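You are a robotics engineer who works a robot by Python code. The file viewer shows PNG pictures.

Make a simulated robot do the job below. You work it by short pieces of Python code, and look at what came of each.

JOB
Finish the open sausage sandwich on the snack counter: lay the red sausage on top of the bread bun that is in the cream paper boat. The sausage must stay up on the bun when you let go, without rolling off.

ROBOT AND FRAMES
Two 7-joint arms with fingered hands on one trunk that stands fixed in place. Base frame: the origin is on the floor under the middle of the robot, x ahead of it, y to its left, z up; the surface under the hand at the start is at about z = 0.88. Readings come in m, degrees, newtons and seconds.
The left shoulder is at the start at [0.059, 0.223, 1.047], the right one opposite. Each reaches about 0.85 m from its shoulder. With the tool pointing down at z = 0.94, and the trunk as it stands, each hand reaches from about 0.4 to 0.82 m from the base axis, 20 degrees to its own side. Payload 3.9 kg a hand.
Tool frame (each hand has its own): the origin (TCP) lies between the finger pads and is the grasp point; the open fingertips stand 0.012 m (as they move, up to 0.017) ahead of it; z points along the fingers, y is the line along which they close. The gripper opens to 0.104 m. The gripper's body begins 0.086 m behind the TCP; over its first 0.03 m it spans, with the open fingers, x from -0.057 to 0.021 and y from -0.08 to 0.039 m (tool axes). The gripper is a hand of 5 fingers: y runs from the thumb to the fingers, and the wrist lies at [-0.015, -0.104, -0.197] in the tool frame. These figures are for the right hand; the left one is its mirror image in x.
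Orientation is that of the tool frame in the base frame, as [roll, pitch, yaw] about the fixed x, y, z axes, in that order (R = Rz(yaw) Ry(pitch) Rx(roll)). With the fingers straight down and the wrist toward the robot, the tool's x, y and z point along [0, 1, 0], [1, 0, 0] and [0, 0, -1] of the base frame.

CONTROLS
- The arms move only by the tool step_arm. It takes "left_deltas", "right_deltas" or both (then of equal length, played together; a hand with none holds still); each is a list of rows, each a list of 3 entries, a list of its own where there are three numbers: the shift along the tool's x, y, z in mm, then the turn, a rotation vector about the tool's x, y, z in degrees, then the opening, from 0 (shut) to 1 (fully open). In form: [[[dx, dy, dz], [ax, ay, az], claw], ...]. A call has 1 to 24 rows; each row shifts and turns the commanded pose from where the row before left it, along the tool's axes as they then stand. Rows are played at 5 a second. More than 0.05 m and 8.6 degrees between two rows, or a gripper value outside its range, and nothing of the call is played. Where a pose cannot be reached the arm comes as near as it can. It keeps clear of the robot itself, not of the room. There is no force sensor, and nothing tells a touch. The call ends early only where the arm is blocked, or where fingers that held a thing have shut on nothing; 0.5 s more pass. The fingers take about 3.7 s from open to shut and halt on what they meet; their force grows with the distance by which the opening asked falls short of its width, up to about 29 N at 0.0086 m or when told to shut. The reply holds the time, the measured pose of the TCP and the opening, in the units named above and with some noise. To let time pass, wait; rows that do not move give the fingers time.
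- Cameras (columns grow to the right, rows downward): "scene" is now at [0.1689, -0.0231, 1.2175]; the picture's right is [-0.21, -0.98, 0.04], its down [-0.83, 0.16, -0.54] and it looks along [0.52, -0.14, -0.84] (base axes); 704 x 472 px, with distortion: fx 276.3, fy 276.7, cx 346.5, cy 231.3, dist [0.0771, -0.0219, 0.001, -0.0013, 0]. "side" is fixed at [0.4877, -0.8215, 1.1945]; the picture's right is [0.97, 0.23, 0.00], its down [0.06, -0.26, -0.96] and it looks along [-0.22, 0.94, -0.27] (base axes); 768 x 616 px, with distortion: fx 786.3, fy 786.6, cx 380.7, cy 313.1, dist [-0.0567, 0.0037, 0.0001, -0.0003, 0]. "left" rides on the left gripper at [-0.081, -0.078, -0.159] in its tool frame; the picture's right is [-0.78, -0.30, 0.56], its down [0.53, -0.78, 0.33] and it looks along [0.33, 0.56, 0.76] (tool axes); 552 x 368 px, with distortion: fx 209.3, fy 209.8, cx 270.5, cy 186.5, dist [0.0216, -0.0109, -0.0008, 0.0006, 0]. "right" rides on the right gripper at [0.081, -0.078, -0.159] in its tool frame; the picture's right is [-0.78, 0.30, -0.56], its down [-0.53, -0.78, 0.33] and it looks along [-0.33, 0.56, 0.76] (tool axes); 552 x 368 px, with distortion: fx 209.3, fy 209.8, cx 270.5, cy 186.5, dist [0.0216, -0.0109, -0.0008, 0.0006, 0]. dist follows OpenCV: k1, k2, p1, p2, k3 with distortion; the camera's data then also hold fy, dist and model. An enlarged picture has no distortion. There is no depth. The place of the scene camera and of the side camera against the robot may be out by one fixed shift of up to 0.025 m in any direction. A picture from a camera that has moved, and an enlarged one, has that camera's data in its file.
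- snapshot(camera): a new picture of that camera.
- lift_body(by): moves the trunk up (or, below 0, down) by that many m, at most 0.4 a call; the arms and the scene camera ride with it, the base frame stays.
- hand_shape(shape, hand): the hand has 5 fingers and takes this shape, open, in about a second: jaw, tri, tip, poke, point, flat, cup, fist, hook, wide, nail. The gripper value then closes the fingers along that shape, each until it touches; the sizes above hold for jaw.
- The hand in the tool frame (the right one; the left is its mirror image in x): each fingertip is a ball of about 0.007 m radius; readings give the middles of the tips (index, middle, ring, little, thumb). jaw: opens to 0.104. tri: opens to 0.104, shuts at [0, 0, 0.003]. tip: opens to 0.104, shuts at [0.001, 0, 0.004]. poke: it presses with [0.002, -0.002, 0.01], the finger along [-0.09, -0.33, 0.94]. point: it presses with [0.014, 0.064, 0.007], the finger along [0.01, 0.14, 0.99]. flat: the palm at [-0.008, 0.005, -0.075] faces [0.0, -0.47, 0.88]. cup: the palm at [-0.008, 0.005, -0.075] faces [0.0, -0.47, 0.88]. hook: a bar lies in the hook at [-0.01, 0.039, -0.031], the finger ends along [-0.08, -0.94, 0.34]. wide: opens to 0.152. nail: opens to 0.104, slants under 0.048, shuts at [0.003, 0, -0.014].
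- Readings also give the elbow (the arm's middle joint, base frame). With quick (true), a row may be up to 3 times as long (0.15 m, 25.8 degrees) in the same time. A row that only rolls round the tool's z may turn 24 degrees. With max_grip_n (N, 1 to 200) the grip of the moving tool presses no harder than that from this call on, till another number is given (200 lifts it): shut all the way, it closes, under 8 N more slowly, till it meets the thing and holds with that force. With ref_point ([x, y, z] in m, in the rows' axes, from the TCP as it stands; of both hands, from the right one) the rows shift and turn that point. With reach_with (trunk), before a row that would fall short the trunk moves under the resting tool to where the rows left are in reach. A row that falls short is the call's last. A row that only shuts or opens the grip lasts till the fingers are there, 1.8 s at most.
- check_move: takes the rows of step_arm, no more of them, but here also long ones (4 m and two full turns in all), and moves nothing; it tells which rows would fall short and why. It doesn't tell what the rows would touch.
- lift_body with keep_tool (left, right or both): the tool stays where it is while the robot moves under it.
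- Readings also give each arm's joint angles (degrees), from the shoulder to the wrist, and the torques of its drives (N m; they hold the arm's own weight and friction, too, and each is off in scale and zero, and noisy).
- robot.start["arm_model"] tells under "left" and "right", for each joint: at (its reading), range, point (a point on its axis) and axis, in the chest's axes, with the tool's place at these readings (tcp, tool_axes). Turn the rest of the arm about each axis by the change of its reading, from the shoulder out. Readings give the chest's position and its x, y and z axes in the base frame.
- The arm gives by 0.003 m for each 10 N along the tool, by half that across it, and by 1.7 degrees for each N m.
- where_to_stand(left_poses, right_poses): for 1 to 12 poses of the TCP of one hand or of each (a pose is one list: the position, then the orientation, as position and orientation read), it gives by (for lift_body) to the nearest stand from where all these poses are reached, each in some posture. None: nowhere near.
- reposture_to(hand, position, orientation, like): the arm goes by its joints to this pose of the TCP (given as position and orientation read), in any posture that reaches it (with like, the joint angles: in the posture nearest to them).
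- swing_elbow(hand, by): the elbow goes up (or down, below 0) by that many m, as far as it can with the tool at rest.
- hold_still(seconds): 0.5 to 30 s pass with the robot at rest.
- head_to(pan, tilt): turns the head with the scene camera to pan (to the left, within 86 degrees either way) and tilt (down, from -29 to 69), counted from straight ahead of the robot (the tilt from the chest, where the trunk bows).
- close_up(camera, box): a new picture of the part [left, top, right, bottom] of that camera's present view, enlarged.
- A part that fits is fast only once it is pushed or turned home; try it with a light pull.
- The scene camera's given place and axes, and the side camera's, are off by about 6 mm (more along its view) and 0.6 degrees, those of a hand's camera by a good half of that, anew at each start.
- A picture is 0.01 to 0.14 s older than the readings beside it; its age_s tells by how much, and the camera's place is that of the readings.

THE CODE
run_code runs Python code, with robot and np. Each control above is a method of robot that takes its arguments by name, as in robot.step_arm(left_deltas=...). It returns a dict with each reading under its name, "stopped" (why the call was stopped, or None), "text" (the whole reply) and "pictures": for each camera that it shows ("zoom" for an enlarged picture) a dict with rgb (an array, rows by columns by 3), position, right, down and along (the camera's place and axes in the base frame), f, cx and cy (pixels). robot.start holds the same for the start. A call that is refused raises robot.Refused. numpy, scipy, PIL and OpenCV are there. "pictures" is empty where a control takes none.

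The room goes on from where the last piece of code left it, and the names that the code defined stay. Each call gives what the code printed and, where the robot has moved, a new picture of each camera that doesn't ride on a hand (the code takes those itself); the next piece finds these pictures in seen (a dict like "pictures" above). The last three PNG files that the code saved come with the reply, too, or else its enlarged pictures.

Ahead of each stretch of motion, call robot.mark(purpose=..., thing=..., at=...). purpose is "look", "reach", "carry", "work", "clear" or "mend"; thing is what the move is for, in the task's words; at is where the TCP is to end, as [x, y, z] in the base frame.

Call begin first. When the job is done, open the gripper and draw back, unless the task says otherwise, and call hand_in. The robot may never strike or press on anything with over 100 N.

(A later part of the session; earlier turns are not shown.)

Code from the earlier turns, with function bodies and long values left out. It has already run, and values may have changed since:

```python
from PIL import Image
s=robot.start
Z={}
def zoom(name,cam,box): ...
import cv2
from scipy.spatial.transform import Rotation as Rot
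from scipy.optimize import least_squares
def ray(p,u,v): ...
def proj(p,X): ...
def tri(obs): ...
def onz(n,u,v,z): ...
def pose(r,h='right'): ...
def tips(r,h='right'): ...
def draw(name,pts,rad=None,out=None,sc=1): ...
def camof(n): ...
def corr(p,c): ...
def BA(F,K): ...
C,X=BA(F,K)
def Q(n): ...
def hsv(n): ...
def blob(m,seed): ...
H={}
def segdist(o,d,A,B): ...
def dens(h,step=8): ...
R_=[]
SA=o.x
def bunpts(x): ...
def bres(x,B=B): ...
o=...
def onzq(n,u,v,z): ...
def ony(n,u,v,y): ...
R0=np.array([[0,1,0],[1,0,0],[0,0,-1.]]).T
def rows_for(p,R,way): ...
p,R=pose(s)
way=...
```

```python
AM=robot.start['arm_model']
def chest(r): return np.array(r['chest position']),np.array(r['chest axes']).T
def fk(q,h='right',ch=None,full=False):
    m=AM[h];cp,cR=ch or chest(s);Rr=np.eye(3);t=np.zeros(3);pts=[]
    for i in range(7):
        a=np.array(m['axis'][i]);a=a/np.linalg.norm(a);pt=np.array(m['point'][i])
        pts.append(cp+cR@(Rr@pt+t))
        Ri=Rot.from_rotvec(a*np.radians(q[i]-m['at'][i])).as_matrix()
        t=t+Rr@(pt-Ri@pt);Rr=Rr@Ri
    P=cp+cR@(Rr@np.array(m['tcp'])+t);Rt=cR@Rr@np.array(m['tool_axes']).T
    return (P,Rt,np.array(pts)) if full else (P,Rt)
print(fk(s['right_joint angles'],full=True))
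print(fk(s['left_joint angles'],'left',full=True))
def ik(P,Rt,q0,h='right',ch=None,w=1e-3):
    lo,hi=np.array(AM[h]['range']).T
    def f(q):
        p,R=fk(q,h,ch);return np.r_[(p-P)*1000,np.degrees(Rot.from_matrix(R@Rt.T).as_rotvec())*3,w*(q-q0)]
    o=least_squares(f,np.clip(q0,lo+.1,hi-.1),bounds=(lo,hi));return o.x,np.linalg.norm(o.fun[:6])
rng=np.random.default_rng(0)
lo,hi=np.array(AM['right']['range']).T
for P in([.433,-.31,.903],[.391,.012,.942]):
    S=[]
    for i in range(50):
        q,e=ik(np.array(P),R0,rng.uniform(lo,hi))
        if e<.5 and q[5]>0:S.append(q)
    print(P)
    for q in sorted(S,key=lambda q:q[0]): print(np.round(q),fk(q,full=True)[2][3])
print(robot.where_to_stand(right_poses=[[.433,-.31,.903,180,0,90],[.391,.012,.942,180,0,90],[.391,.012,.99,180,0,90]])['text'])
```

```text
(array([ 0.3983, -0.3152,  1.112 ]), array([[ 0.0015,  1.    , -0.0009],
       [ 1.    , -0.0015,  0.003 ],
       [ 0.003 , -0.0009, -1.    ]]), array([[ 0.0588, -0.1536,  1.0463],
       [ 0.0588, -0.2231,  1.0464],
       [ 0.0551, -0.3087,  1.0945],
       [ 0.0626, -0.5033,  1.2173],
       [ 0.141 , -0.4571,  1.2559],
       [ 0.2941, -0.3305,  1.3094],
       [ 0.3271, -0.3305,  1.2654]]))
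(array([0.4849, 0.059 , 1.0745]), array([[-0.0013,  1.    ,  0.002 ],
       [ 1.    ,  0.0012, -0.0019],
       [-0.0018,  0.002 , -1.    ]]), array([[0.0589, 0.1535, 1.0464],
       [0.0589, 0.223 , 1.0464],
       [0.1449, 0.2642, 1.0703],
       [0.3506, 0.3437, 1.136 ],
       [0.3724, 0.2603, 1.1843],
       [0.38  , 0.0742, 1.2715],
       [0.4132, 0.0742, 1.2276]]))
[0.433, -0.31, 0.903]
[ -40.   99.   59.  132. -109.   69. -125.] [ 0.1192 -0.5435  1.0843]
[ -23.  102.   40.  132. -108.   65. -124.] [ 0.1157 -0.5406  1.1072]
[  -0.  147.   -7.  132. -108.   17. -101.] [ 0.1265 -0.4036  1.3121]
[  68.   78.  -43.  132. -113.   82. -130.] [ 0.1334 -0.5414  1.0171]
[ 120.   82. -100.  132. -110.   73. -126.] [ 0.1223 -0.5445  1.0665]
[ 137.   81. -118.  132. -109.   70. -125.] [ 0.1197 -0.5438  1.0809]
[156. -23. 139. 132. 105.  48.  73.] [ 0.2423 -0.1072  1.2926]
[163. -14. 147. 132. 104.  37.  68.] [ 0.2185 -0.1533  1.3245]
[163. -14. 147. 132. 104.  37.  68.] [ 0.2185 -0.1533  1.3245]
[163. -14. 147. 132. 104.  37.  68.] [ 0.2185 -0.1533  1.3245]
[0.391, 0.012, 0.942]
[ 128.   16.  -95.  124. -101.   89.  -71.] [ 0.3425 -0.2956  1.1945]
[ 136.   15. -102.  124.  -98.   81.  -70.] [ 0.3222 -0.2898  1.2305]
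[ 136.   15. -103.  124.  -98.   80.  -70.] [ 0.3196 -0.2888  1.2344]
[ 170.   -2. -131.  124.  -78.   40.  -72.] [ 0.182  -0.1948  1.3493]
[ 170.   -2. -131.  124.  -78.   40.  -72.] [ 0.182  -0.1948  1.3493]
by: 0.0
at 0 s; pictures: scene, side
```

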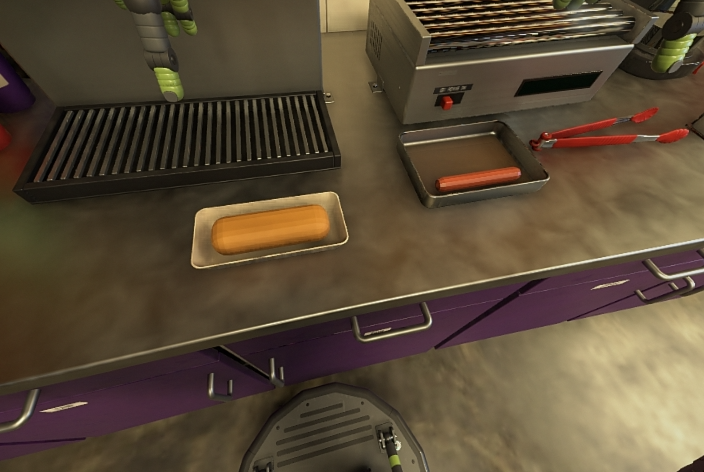

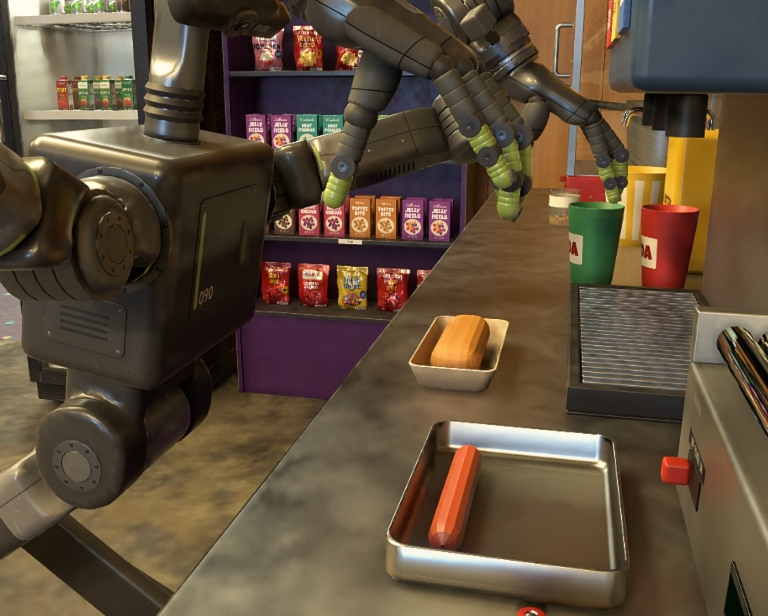

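```python
def ikq1(P,Rt,q1,q0):
    def f(q):
        p,R=fk(np.r_[q1,q]);return np.r_[(p-P)*1000,np.degrees(Rot.from_matrix(R@Rt.T).as_rotvec())*3]
    o=least_squares(f,q0,bounds=(lo[1:],hi[1:]));return np.r_[q1,o.x],np.linalg.norm(o.fun)
qs=np.array(s['right_joint angles'])
for P in([.433,-.31,1.0],[.433,-.31,.98],[.433,-.31,.903],[.41,-.15,.97],[.391,.012,.942]):
    print(P)
    for q1 in(50,70,85,100,115,130):
        q,e=ikq1(np.array(P),R0,q1,[70 if P[1]<-.2 else 30,30-q1,128,-100,80,-110])
        msg=''
        if P[2]>.975:
            tr=[fk(qs+(q-qs)*t) for t in np.linspace(0,1,21)];pp=np.array([a for a,b in tr])
            msg=f"min{pp.min(0)} max{pp.max(0)} tilt {max(np.degrees(Rot.from_matrix(b@R0.T).magnitude()) for a,b in tr):.0f}"
        print(np.round(q),round(e,1),fk(q,full=True)[2][3],msg)
```

```text
[0.433, -0.31, 1.0]
[  50.   65.   -0.  131. -108.  100. -140.] 31.6 [ 0.1634 -0.5199  0.9531] min[ 0.3885 -0.3794  0.9861] max[ 0.4242 -0.3152  1.112 ] tilt 8
[  70.   59.  -18.  125. -109.  113. -138.] 0.0 [ 0.2186 -0.5012  0.9765] min[ 0.3814 -0.3976  0.9963] max[ 0.433 -0.31   1.112] tilt 11
[  85.   71.  -39.  125. -102.   99. -134.] 0.0 [ 0.178  -0.5286  1.0307] min[ 0.3823 -0.3943  0.9985] max[ 0.433 -0.31   1.112] tilt 13
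[ 100.   75.  -57.  125.  -99.   93. -132.] 0.0 [ 0.1606 -0.535   1.0574] min[ 0.3814 -0.3964  0.9985] max[ 0.433 -0.31   1.112] tilt 15
[ 115.   77.  -74.  125.  -97.   88. -132.] 0.0 [ 0.1491 -0.5373  1.0765] min[ 0.38  -0.399  0.998] max[ 0.433 -0.31   1.112] tilt 17
[ 130.   77.  -91.  125.  -96.   85. -131.] 0.0 [ 0.1396 -0.5378  1.093 ] min[ 0.3788 -0.4006  0.9973] max[ 0.433 -0.31   1.112] tilt 18
[0.433, -0.31, 0.98]
[  50.   58.   -0.  131. -113.  107. -142.] 22.4 [ 0.1859 -0.501   0.9265] min[ 0.3875 -0.387   0.9692] max[ 0.4273 -0.3152  1.112 ] tilt 6
[  70.   66.  -25.  127. -107.  103. -135.] 0.0 [ 0.1877 -0.5203  0.9932] min[ 0.3847 -0.3929  0.9798] max[ 0.433 -0.31   1.112] tilt 11
[  85.   74.  -44.  127. -103.   94. -133.] 0.0 [ 0.1629 -0.5342  1.0336] min[ 0.3845 -0.3936  0.98  ] max[ 0.433 -0.31   1.112] tilt 13
[ 100.   77.  -61.  127. -101.   89. -132.] 0.0 [ 0.1504 -0.5382  1.0562] min[ 0.3831 -0.3967  0.98  ] max[ 0.433 -0.31   1.112] tilt 15
[ 115.   78.  -78.  127.  -99.   85. -131.] 0.0 [ 0.1416 -0.5396  1.0731] min[ 0.3814 -0.3998  0.9798] max[ 0.433 -0.31   1.112] tilt 16
[ 130.   78.  -95.  127.  -98.   82. -130.] 0.0 [ 0.1341 -0.5398  1.0884] min[ 0.3801 -0.4017  0.9795] max[ 0.433 -0.31   1.112] tilt 18
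[0.433, -0.31, 0.903]
[  50.   71.  -21.  132. -116.   91. -134.] 0.0 [ 0.147  -0.5301  0.9706] 
[  70.   79.  -45.  132. -112.   81. -130.] 0.0 [ 0.1326 -0.5419  1.0201] 
[  85.   81.  -62.  132. -111.   78. -128.] 0.0 [ 0.1284 -0.5438  1.0376] 
[ 100.   82.  -78.  132. -111.   76. -127.] 0.0 [ 0.1255 -0.5445  1.0507] 
[ 115.   82.  -94.  132. -110.   73. -127.] 0.0 [ 0.1231 -0.5446  1.0624] 
[ 130.   81. -110.  132. -110.   71. -126.] 0.0 [ 0.1209 -0.5442  1.0746] 
[0.41, -0.15, 0.97]
[  50.   31.  -11.  144. -133.  115. -132.] 64.8 [ 0.2561 -0.3885  0.8427] 
[  70.   40.  -30.  139. -120.  115. -116.] 32.6 [ 0.2906 -0.4262  0.9333] 
[  85.   42.  -45.  136. -114.  115. -107.] 9.7 [ 0.3073 -0.4314  0.9951] 
[ 100.   46.  -61.  135. -108.  107. -101.] 0.0 [ 0.2985 -0.447   1.0566] 
[ 115.   50.  -78.  135. -103.   96.  -97.] 0.0 [ 0.2759 -0.461   1.1095] 
[ 130.   50.  -94.  135. -100.   86.  -95.] 0.0 [ 0.253  -0.4633  1.1574] 
[0.391, 0.012, 0.942]
[  50.    5.  -39.  138. -164.  115. -129.] 79.3 [ 0.2818 -0.2392  0.806 ] 
[  70.   15.  -49.  133. -140.  115. -106.] 56.9 [ 0.3432 -0.2925  0.898 ] 
[  85.   16.  -60.  128. -127.  115.  -93.] 32.7 [ 0.3702 -0.2973  0.9742] 
[ 100.   14.  -71.  125. -117.  115.  -81.] 2.9 [ 0.3816 -0.282   1.0537] 
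[ 115.   16.  -84.  124. -108.  101.  -75.] 0.0 [ 0.3673 -0.295   1.1321] 
[ 130.   16.  -97.  124. -100.   86.  -71.] 0.0 [ 0.337  -0.2944  1.2052]
at 0 s; pictures: none, as the robot has not moved
```

```python
def show(r,h='right'):
    print('t',r['time'],'stopped',r['stopped'])
    for k in['position','orientation','width','fingertips','joint angles','joint torques','elbow']: print(' ',k,r[h+'_'+k])
    print('  chest',r['chest position'],'left',r['left_position'])
robot.mark(purpose='reach',thing='red sausage',at=[.433,-.310,.903])
r=robot.hand_shape(shape='tri',hand='right')
r=robot.reposture_to(hand='right',position=[.433,-.310,1.0],orientation=[180,0,90],like=[105,76,-63,125,-98,91,-132]);show(r)
if r['stopped'] is None:
    p,R=pose(r);n=10
    tgt=np.array([.433,-.310,.94])
    way=[(p+(tgt-p)*(i+1)/n,R0,1+(0.35-1)*(i+1)/n) for i in range(n)]
    r=robot.step_arm(right_deltas=rows_for(p,R,way));show(r)
    zoom('d_g1','side',[370,360,630,600])
    zoom('r_g1','right',[170,110,370,330])
    zoom('s_g1','scene',[400,90,570,220])
```

```text
t 5.2 stopped None
  position [0.4334, -0.3105, 0.9991]
  orientation [-179.9, -0.3, 89.8]
  width 0.1021
  fingertips [[0.0093, 0.058, 0.0034], [-0.0089, 0.0593, 0.0042], [-0.0255, -0.008, -0.0552], [-0.0372, -0.0089, -0.0622], [-0.0002, -0.0599, 0.0021]]
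  joint angles [102.8, 75.2, -60.2, 125.7, -98.6, 92.0, -131.6]
  joint torques [9.37, -1.4, 5.55, -0.87, -0.67, -0.38, 0.12]
  elbow [0.1594, -0.535, 1.063]
  chest [0.0211, -0.0014, 1.0524] left [0.4862, 0.0594, 1.0737]
t 7.6 stopped None
  position [0.4329, -0.3111, 0.9401]
  orientation [179.8, 0.2, 90.4]
  width 0.0386
  fingertips [[0.0085, 0.0253, 0.0039], [-0.009, 0.025, 0.0036], [-0.0251, -0.007, -0.0548], [-0.0361, -0.0082, -0.0625], [0.0005, -0.0267, 0.0033]]
  joint angles [94.7, 79.6, -63.8, 130.5, -105.7, 82.8, -130.3]
  joint torques [8.9, 0.84, 5.89, -0.66, -0.63, -0.36, 0.09]
  elbow [0.1357, -0.5435, 1.0484]
  chest [0.021, -0.0014, 1.0524] left [0.4862, 0.0594, 1.0737]
d_g1 (614, 768, 3) {'position': array([ 0.4877, -0.8215,  1.1945]), 'right': array([0.9739, 0.2271, 0.    ]), 'down': array([ 0.0612, -0.2624, -0.963 ]), 'along': array([-0.2187,  0.9378, -0.2694]), 'f': 1981.4, 'cx': 78.9, 'cy': -118.3, 'age_s': 0.088}
r_g1 (372, 552, 3) {'position': array([ 0.3529, -0.2289,  1.0976]), 'right': array([ 0.2994, -0.7726,  0.5598]), 'down': array([-0.7728, -0.5405, -0.3327]), 'along': array([ 0.5596, -0.333 , -0.7589]), 'f': 356.9, 'cx': 276.9, 'cy': 129.5, 'age_s': 0.048}
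s_g1 (474, 704, 3) {'position': array([ 0.1694, -0.0232,  1.2173]), 'right': array([-0.2129, -0.9764,  0.0361]), 'down': array([-0.8282,  0.1607, -0.5369]), 'along': array([ 0.5185, -0.1442, -0.8428]), 'f': 1026.6, 'cx': -146.7, 'cy': 514.6, 'age_s': 0.026}
at 8 s; pictures: scene, side, d_g1.png, r_g1.png, s_g1.png
```

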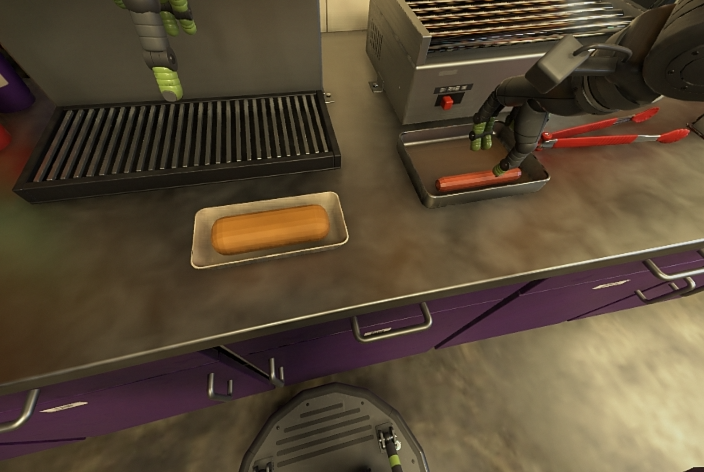

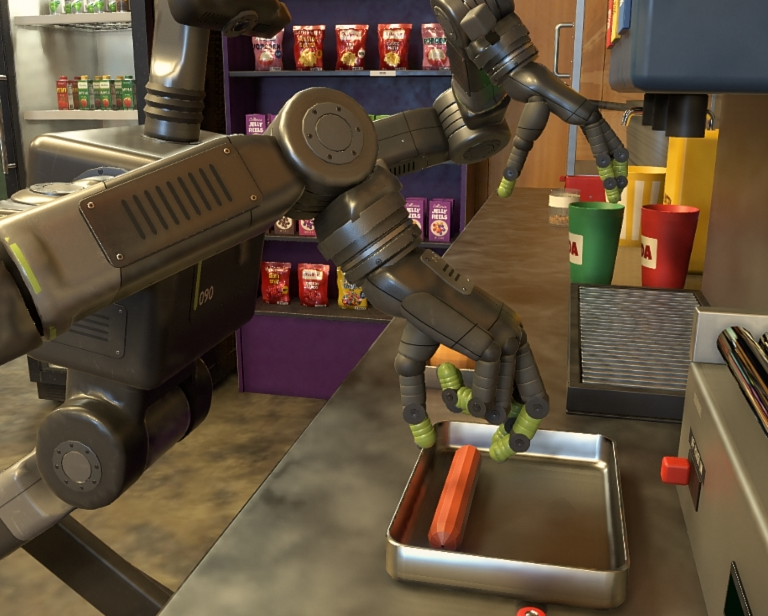

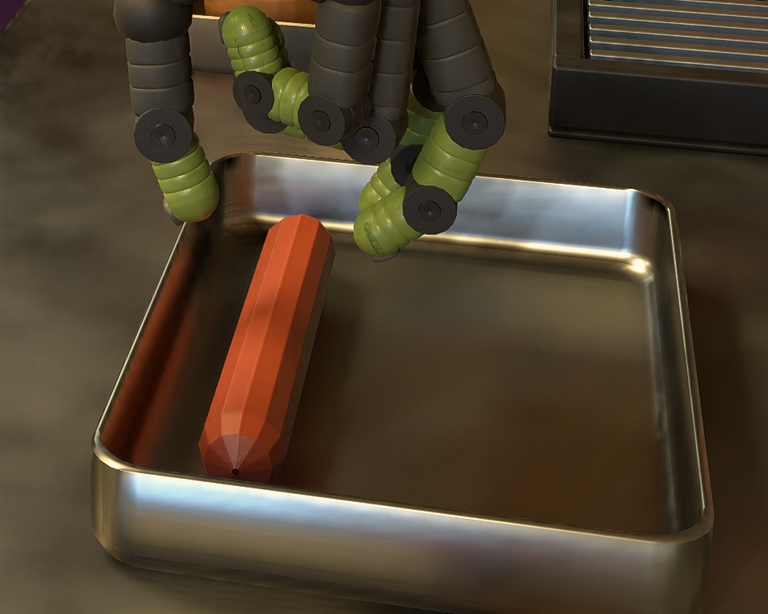

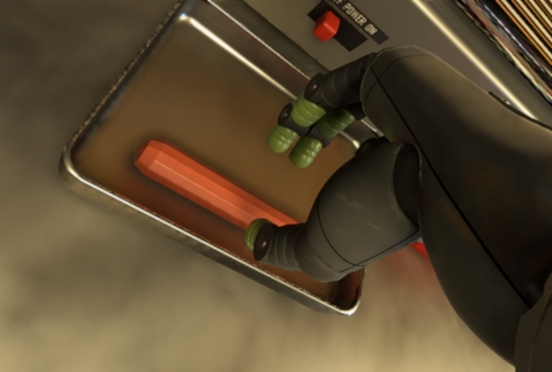

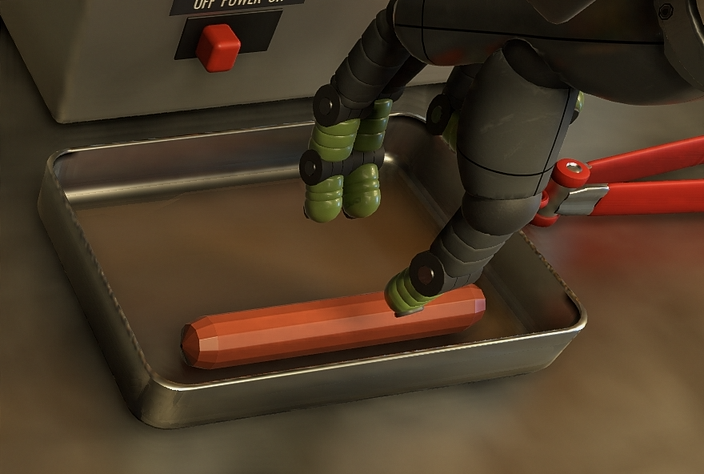

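```python
r1=r;T1=tips(r1)
def drawq(name,items,out=None):
    p=Q(name);im=np.ascontiguousarray(p['rgb']).copy()
    for X,rad in items:
        u,v=proj(p,X)[0];rr=rad*p['f']/((X-p['position'])@p['along'])
        cv2.circle(im,(int(u*16),int(v*16)),int(rr*16),(0,255,255),1,cv2.LINE_AA,4)
    Image.fromarray(im).save((out or name)+'.png')
it=[(T1[i],.007) for i in(0,1,4)]+[(SA[:3],SA[6]),(SA[3:6],SA[6])]+[(X[k],.001) for k in X if k.startswith('tray')]
for n in['d_g1','r_g1','s_g1']: drawq(n,it);print(n,proj(Q(n),T1[[0,1,4]]))
print(T1)
for uv in[(133,135),(150,165),(165,205),(190,222),(218,195)]: print(uv,ony('d_g1',*uv,-.311 if uv[1]>150 else -.319))
```

```text
d_g1 [[377.5609 209.111 ]
 [371.3532 234.3224]
 [191.8176 200.8343]]
r_g1 [[278.0138 148.9457]
 [301.056  164.3109]
 [260.6292 240.4298]]
s_g1 [[327.8034 212.9069]
 [366.7095 207.8475]
 [408.1726 300.1648]]
[[ 0.4582 -0.3024  0.9363]
 [ 0.458  -0.3199  0.9366]
 [ 0.4259 -0.3361  0.995 ]
 [ 0.4247 -0.347   1.0027]
 [ 0.4062 -0.3108  0.9367]]
(133, 135) [ 0.3905 -0.319   0.9587]
(150, 165) [ 0.3939 -0.311   0.9465]
(165, 205) [ 0.3985 -0.311   0.9346]
(190, 222) [ 0.4059 -0.311   0.9302]
(218, 195) [ 0.4137 -0.311   0.9395]
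at 8 s; pictures: d_g1.png, r_g1.png, s_g1.png
```

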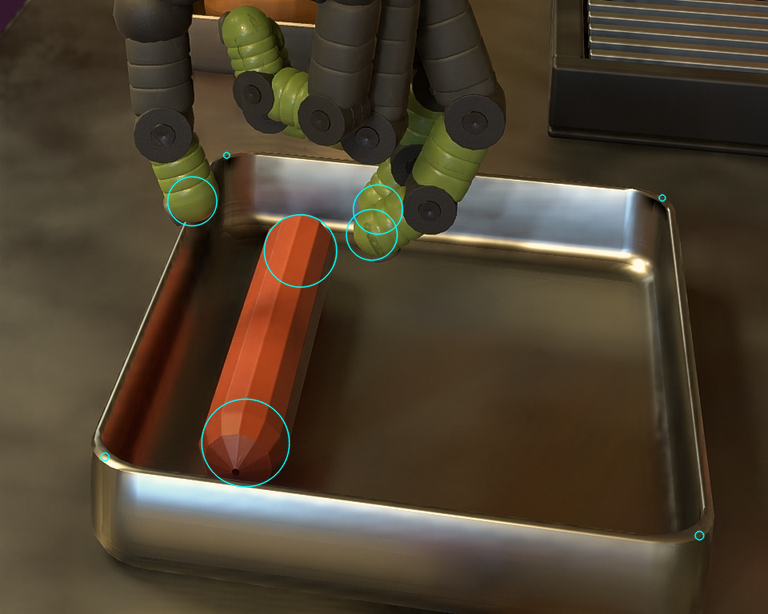

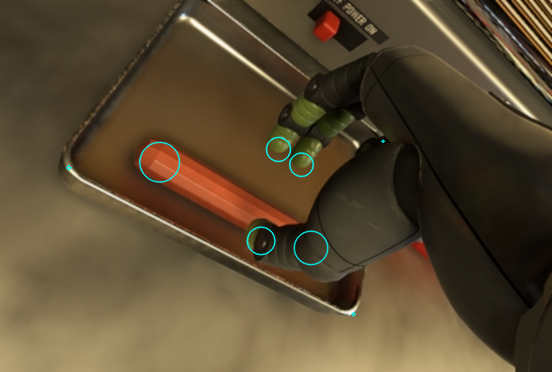

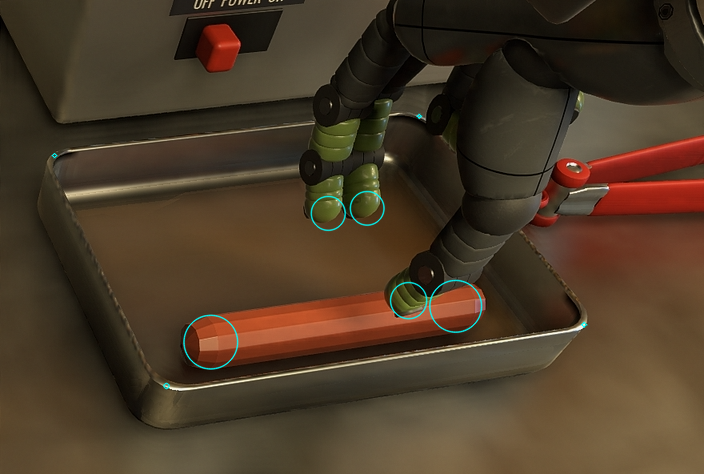

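```python
def avg(n=8):
    rs=[robot.snapshot(camera='right') for i in range(n)]
    P=np.array([pose(a)[0] for a in rs]);Rm=Rot.from_matrix([pose(a)[1] for a in rs]).mean()
    ft=np.mean([a['right_fingertips'] for a in rs],0)
    print('avg',P.mean(0),P.std(0),Rm.as_euler('xyz',degrees=True),'t',rs[-1]['time'],'w',np.mean([a['right_width'] for a in rs]))
    return P.mean(0),Rm.as_matrix(),ft
try: p,R,ft=avg();print(ft)
except Exception as e: print('err',repr(e));p,R=pose(r)
Rg=Rot.from_euler('y',8,degrees=True).as_matrix()@R0;print(Rg)
way=[([.435,-.311,.925],Rg,.3),([.435,-.311,.900],Rg,.3),([.435,-.311,.95],Rg,.2),([.42,-.25,.965],R0,.2),([.40,-.1,.965],R0,.2),([.391,.011,.96],R0,.2),([.391,.011,.939],R0,.2),([.391,.011,.975],R0,.45),([.40,-.2,1.03],R0,.45)]
print(robot.check_move(right_deltas=rows_for(p,R,way))['text'])
```

```text
err KeyError('right_position')
[[ 0.      0.9903 -0.1392]
 [ 1.      0.      0.    ]
 [ 0.     -0.1392 -0.9903]]
every row is in reach
right fingertips at the last pose, as now bent (base frame): [[0.426, -0.191, 1.027], [0.426, -0.208, 1.027], [0.394, -0.224, 1.086], [0.393, -0.235, 1.093], [0.374, -0.199, 1.028]]
at 8 s; pictures: scene, side
```

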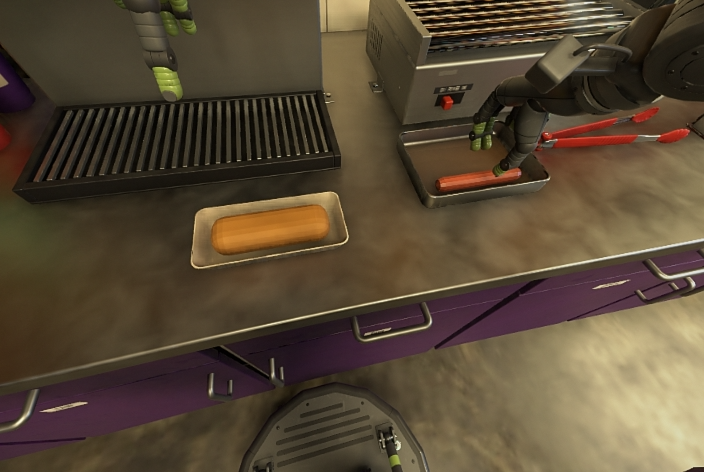

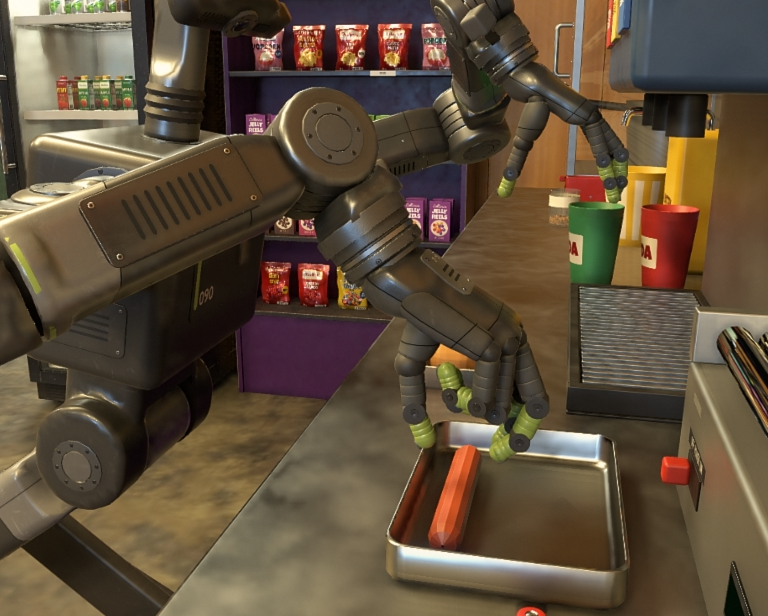

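```python
def Rt(tilt,yaw=0,roll=0): return Rot.from_euler('yxz',[tilt,roll,yaw],degrees=True).as_matrix()@R0
robot.mark(purpose='reach',thing='red sausage',at=[.435,-.311,.9005])
p,R=pose(r)
way=[([.4345,-.311,.931],Rt(4),.32),([.4352,-.311,.921],Rt(8),.29),([.4352,-.311,.912],Rt(8),.29),([.4352,-.311,.905],Rt(8),.29),([.435,-.311,.9005],Rt(8),.29)]
r=robot.step_arm(right_deltas=rows_for(p,R,way));show(r);print(tips(r))
zoom('d_g2','side',[380,420,560,580])
zoom('r_g2','right',[170,110,370,330])
zoom('s_g2','scene',[420,130,550,215])
```

```text
t 9.3 stopped None
  position [0.4375, -0.3102, 0.9002]
  orientation [-171.9, 0.3, 89.8]
  width 0.0294
  fingertips [[0.0087, 0.0216, 0.0034], [-0.0092, 0.0222, 0.0038], [-0.0251, -0.007, -0.0548], [-0.0379, -0.0079, -0.0619], [-0.0002, -0.0236, 0.0026]]
  joint angles [91.1, 76.0, -66.5, 126.0, -105.0, 84.7, -131.0]
  joint torques [9.97, 0.5, 5.98, -0.44, -0.49, -0.31, 0.08]
  elbow [0.1575, -0.5337, 1.04]
  chest [0.0211, -0.0013, 1.0524] left [0.4862, 0.0594, 1.0737]
[[ 0.4584 -0.3016  0.8937]
 [ 0.4589 -0.3195  0.8934]
 [ 0.4382 -0.335   0.9556]
 [ 0.4383 -0.3478  0.9628]
 [ 0.4138 -0.3103  0.901 ]]
d_g2 (614, 768, 3) {'position': array([ 0.4877, -0.8215,  1.1945]), 'right': array([0.9739, 0.2271, 0.    ]), 'down': array([ 0.0612, -0.2624, -0.963 ]), 'along': array([-0.2187,  0.9378, -0.2694]), 'f': 2973.8, 'cx': 42.8, 'cy': -404.6, 'age_s': 0.055}
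r_g2 (372, 552, 3) {'position': array([ 0.3799, -0.2274,  1.0678]), 'right': array([ 0.3698, -0.7752,  0.5121]), 'down': array([-0.8173, -0.5335, -0.2175]), 'along': array([ 0.4418, -0.3382, -0.8309]), 'f': 356.9, 'cx': 276.9, 'cy': 129.5, 'age_s': 0.016}
s_g2 (474, 704, 3) {'position': array([ 0.1695, -0.0232,  1.2172]), 'right': array([-0.2129, -0.9764,  0.0362]), 'down': array([-0.8282,  0.1607, -0.5369]), 'along': array([ 0.5184, -0.1443, -0.8429]), 'f': 1558.6, 'cx': -409.7, 'cy': 563.4, 'age_s': 0.027}
at 9 s; pictures: scene, side, d_g2.png, r_g2.png, s_g2.png
```

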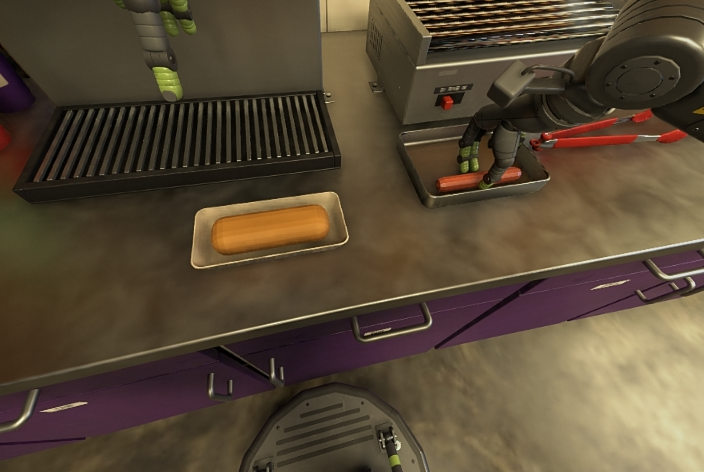

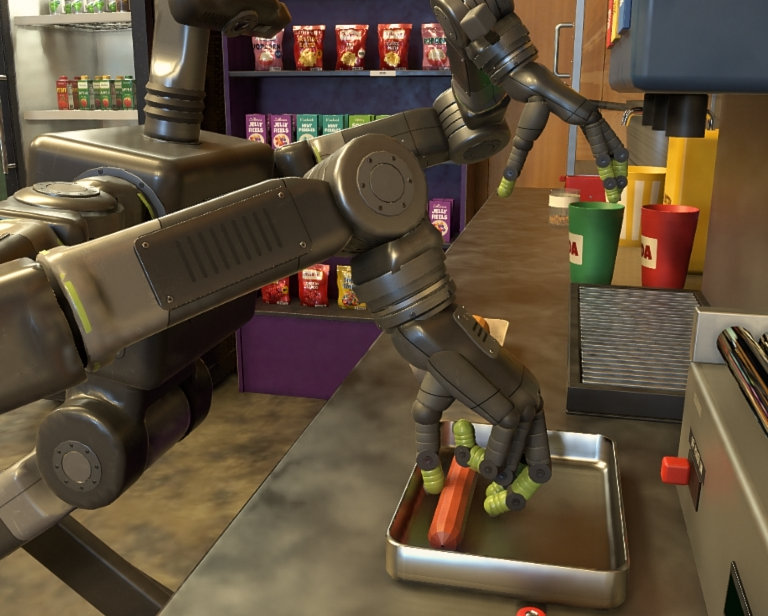

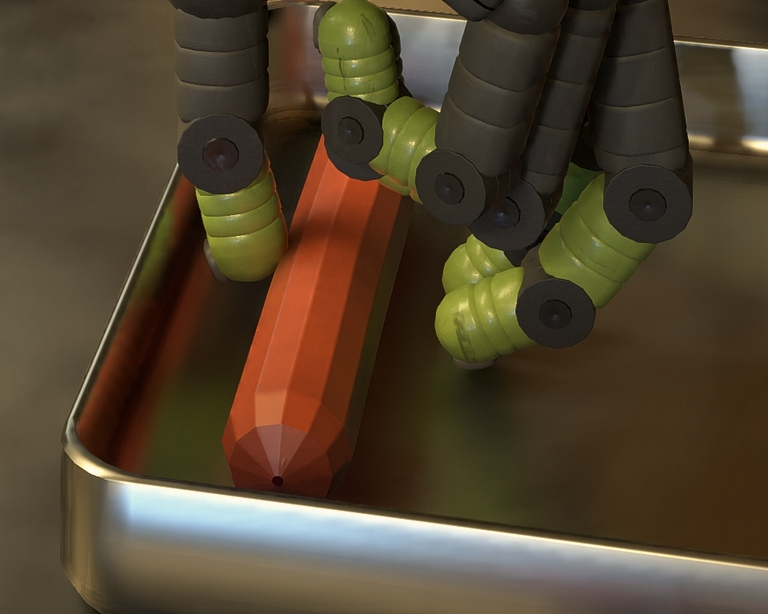

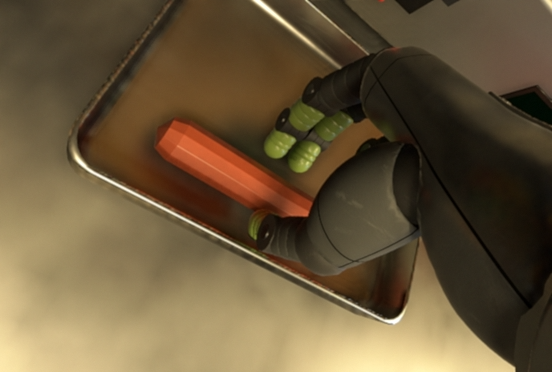

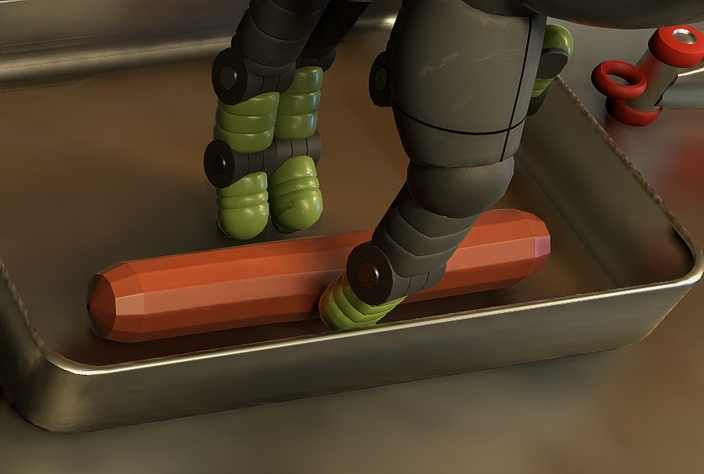

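```python
r2=r
robot.mark(purpose='reach',thing='red sausage',at=[.4343,-.3105,.9003])
p,R=pose(r)
way=[(p+[-.001,0,0],R,.26),(p+[-.0021,0,0],R,.23),(p+[-.0032,0,0],R,.19),(p+[-.0032,0,0],R,0.0)]
r=robot.step_arm(right_deltas=rows_for(p,R,way),max_grip_n=6);show(r);print(tips(r))
zoom('d_g3','side',[380,420,560,580])
zoom('r_g3','right',[170,110,370,330])
zoom('s_g3','scene',[420,130,550,215])
```

```text
t 12.0 stopped None
  position [0.4323, -0.3101, 0.9015]
  orientation [-171.9, 0.3, 89.8]
  width 0.0001
  fingertips [[0.0087, 0.0017, 0.004], [-0.0086, 0.004, 0.0041], [-0.0254, -0.0075, -0.0603], [-0.0363, -0.0068, -0.0658], [-0.0016, -0.0149, 0.0035]]
  joint angles [91.1, 76.5, -66.3, 126.7, -104.8, 84.7, -130.8]
  joint torques [8.55, 0.65, 5.7, -0.61, -0.43, -0.2, 0.05]
  elbow [0.1556, -0.5353, 1.0422]
  chest [0.0211, -0.0012, 1.0524] left [0.4862, 0.0594, 1.0737]
[[ 0.4334 -0.3014  0.8973]
 [ 0.4357 -0.3187  0.8969]
 [ 0.4333 -0.3352  0.9624]
 [ 0.4347 -0.3461  0.9678]
 [ 0.417  -0.3117  0.9001]]
d_g3 (614, 768, 3) {'position': array([ 0.4877, -0.8215,  1.1945]), 'right': array([0.9739, 0.2271, 0.    ]), 'down': array([ 0.0612, -0.2624, -0.963 ]), 'along': array([-0.2187,  0.9378, -0.2694]), 'f': 2973.8, 'cx': 42.8, 'cy': -404.6, 'age_s': 0.09}
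r_g3 (372, 552, 3) {'position': array([ 0.3764, -0.2272,  1.0687]), 'right': array([ 0.3691, -0.7759,  0.5117]), 'down': array([-0.8185, -0.5321, -0.2165]), 'along': array([ 0.4402, -0.3389, -0.8315]), 'f': 356.9, 'cx': 276.9, 'cy': 129.5, 'age_s': 0.017}
s_g3 (474, 704, 3) {'position': array([ 0.1695, -0.023 ,  1.2173]), 'right': array([-0.2129, -0.9764,  0.0363]), 'down': array([-0.8282,  0.1606, -0.5369]), 'along': array([ 0.5184, -0.1444, -0.8428]), 'f': 1558.6, 'cx': -409.7, 'cy': 563.4, 'age_s': 0.028}
at 12 s; pictures: scene, side, d_g3.png, r_g3.png, s_g3.png
```

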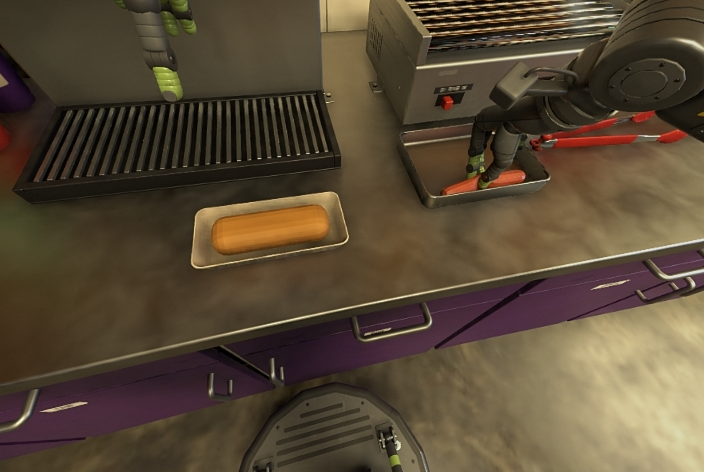

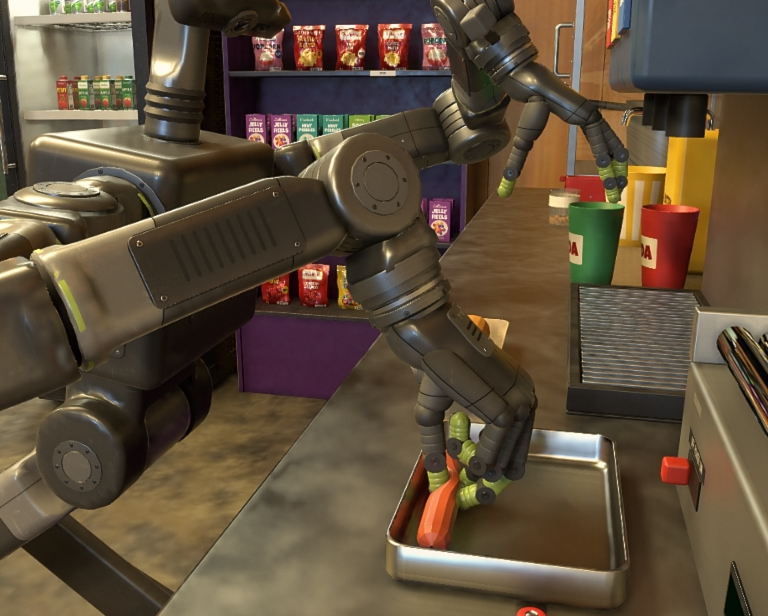

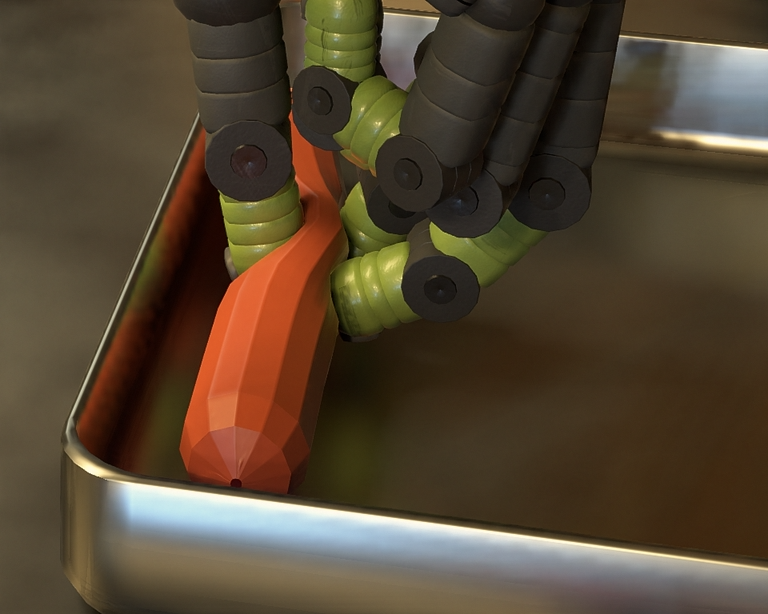

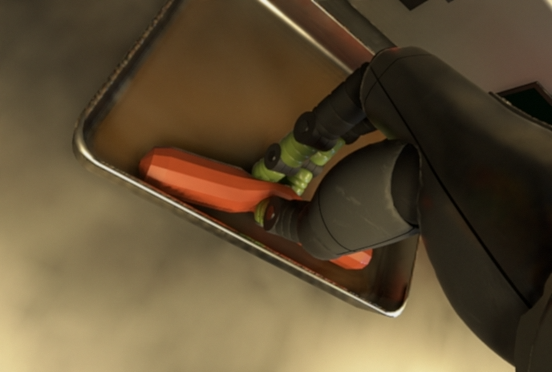

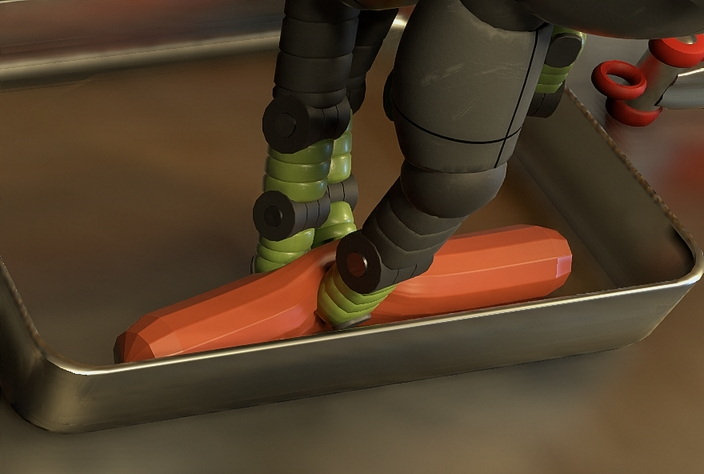

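```python
robot.mark(purpose='mend',thing='red sausage',at=[.4323,-.3101,.9015])
r=robot.step_arm(right_deltas=[[[0,0,0],[0,0,0],g] for g in(.05,.10,.14)]);show(r);print(tips(r))
zoom('d_g4','side',[380,420,560,580])
zoom('r_g4','right',[170,110,370,330])
zoom('s_g4','scene',[420,130,550,215])
```

```text
t 13.6 stopped None
  position [0.4323, -0.3101, 0.9011]
  orientation [-171.9, 0.3, 89.9]
  width 0.0166
  fingertips [[0.0087, 0.0152, 0.004], [-0.0091, 0.0163, 0.0032], [-0.0246, -0.007, -0.0565], [-0.037, -0.0078, -0.0619], [0.0005, -0.0151, 0.0025]]
  joint angles [91.0, 76.6, -66.3, 126.7, -104.9, 84.6, -130.8]
  joint torques [8.78, 1.67, 6.1, 0.0, -0.56, -0.39, 0.14]
  elbow [0.1556, -0.5353, 1.0422]
  chest [0.0212, -0.0013, 1.0524] left [0.4863, 0.0594, 1.0737]
[[ 0.4468 -0.3015  0.895 ]
 [ 0.448  -0.3193  0.8957]
 [ 0.4333 -0.3344  0.9582]
 [ 0.4332 -0.3468  0.9637]
 [ 0.417  -0.3096  0.9007]]
d_g4 (614, 768, 3) {'position': array([ 0.4877, -0.8215,  1.1945]), 'right': array([0.9739, 0.2271, 0.    ]), 'down': array([ 0.0612, -0.2624, -0.963 ]), 'along': array([-0.2187,  0.9378, -0.2694]), 'f': 2973.8, 'cx': 42.8, 'cy': -404.6, 'age_s': 0.084}
r_g4 (372, 552, 3) {'position': array([ 0.3763, -0.2272,  1.0683]), 'right': array([ 0.3691, -0.7758,  0.5117]), 'down': array([-0.8184, -0.5323, -0.2167]), 'along': array([ 0.4404, -0.3388, -0.8314]), 'f': 356.9, 'cx': 276.9, 'cy': 129.5, 'age_s': 0.044}
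s_g4 (474, 704, 3) {'position': array([ 0.1696, -0.0232,  1.2172]), 'right': array([-0.2129, -0.9764,  0.0362]), 'down': array([-0.8282,  0.1607, -0.5369]), 'along': array([ 0.5184, -0.1443, -0.8429]), 'f': 1558.6, 'cx': -409.7, 'cy': 563.4, 'age_s': 0.022}
at 14 s; pictures: scene, side, d_g4.png, r_g4.png, s_g4.png
```

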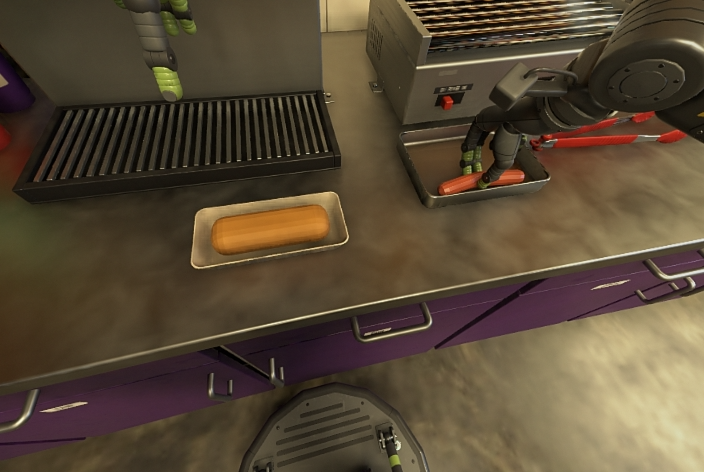

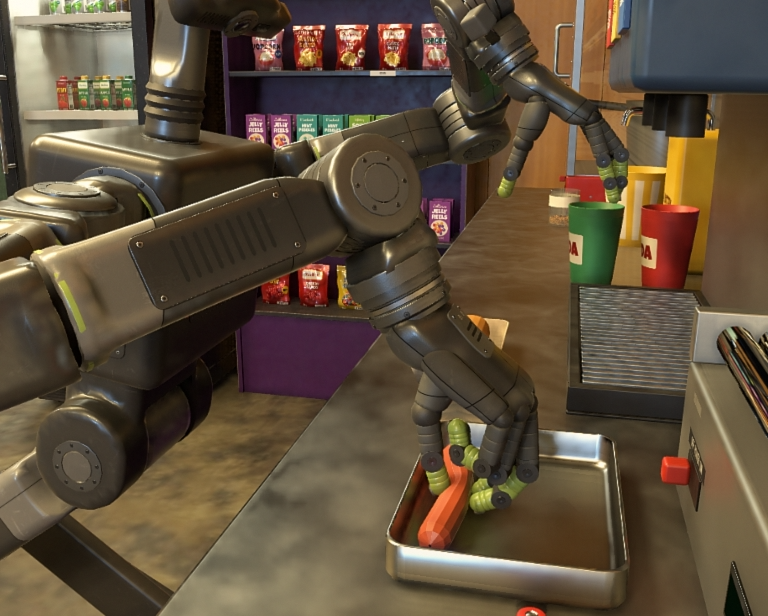

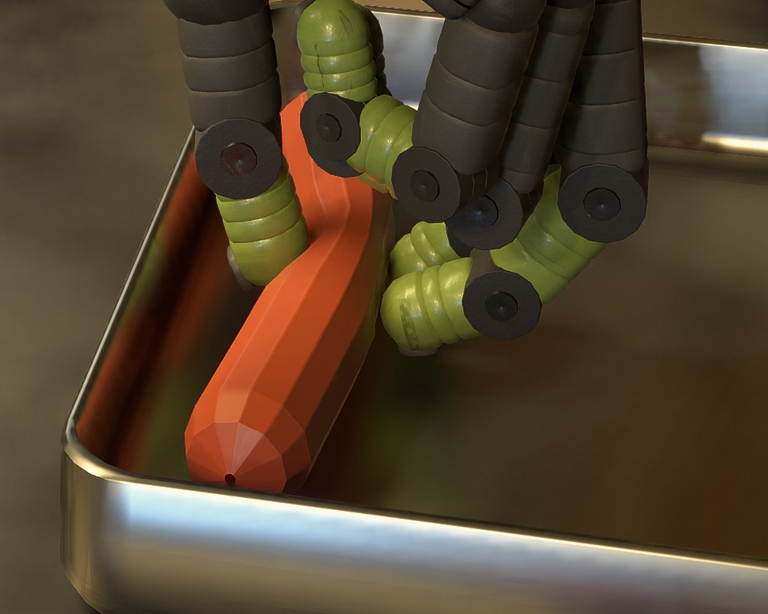

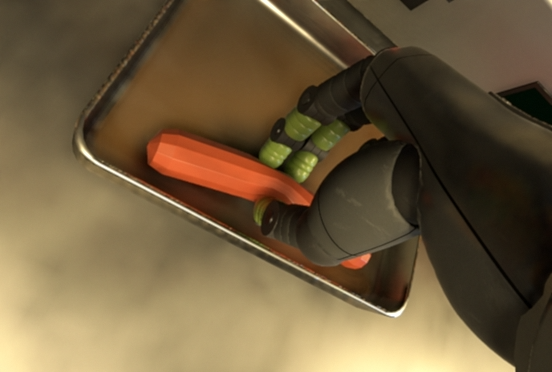

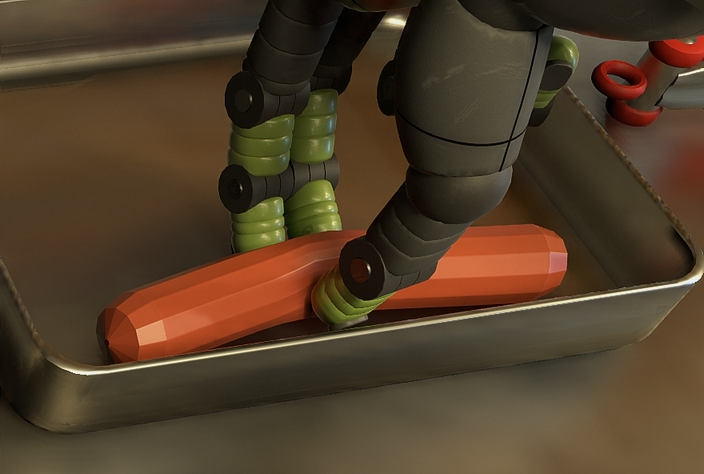

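```python
robot.mark(purpose='carry',thing='red sausage',at=[.393,.011,.940])
p,R=pose(r)
way=[(p+[0,0,dz],R,.14) for dz in(.003,.008,.015,.022,.027)]
r=robot.step_arm(right_deltas=rows_for(p,R,way));show(r);print(tips(r))
zoom('d_g5','side',[380,400,560,560])
zoom('r_g5','right',[170,110,370,330])
zoom('s_g5','scene',[425,130,555,215])
```

```text
t 15.1 stopped None
  position [0.4312, -0.309, 0.9279]
  orientation [-171.9, 0.3, 89.9]
  width 0.0154
  fingertips [[0.0087, 0.0152, 0.004], [-0.0091, 0.0152, 0.004], [-0.0246, -0.007, -0.0565], [-0.037, -0.0078, -0.0619], [0.0005, -0.0152, 0.003]]
  joint angles [94.1, 75.1, -63.8, 125.5, -101.5, 89.0, -131.4]
  joint torques [9.93, 0.05, 6.18, -1.2, -0.43, -0.3, 0.04]
  elbow [0.1623, -0.536, 1.0457]
  chest [0.0212, -0.0013, 1.0524] left [0.4862, 0.0594, 1.0737]
[[ 0.4457 -0.3004  0.9218]
 [ 0.4457 -0.3182  0.9218]
 [ 0.4322 -0.3333  0.985 ]
 [ 0.4321 -0.3457  0.9905]
 [ 0.4157 -0.3085  0.9271]]
d_g5 (614, 768, 3) {'position': array([ 0.4877, -0.8215,  1.1945]), 'right': array([0.9739, 0.2271, 0.    ]), 'down': array([ 0.0612, -0.2624, -0.963 ]), 'along': array([-0.2187,  0.9378, -0.2694]), 'f': 2981.5, 'cx': 42.2, 'cy': -329.6, 'age_s': 0.057}
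r_g5 (372, 552, 3) {'position': array([ 0.3762, -0.2259,  1.0948]), 'right': array([ 0.3679, -0.7765,  0.5116]), 'down': array([-0.8191, -0.5311, -0.217 ]), 'along': array([ 0.4402, -0.3392, -0.8314]), 'f': 356.9, 'cx': 276.9, 'cy': 129.5, 'age_s': 0.018}
s_g5 (474, 704, 3) {'position': array([ 0.1696, -0.0231,  1.2172]), 'right': array([-0.2129, -0.9764,  0.0362]), 'down': array([-0.8283,  0.1607, -0.5368]), 'along': array([ 0.5183, -0.1443, -0.8429]), 'f': 1558.6, 'cx': -436.5, 'cy': 563.0, 'age_s': 0.029}
at 15 s; pictures: scene, side, d_g5.png, r_g5.png, s_g5.png
```

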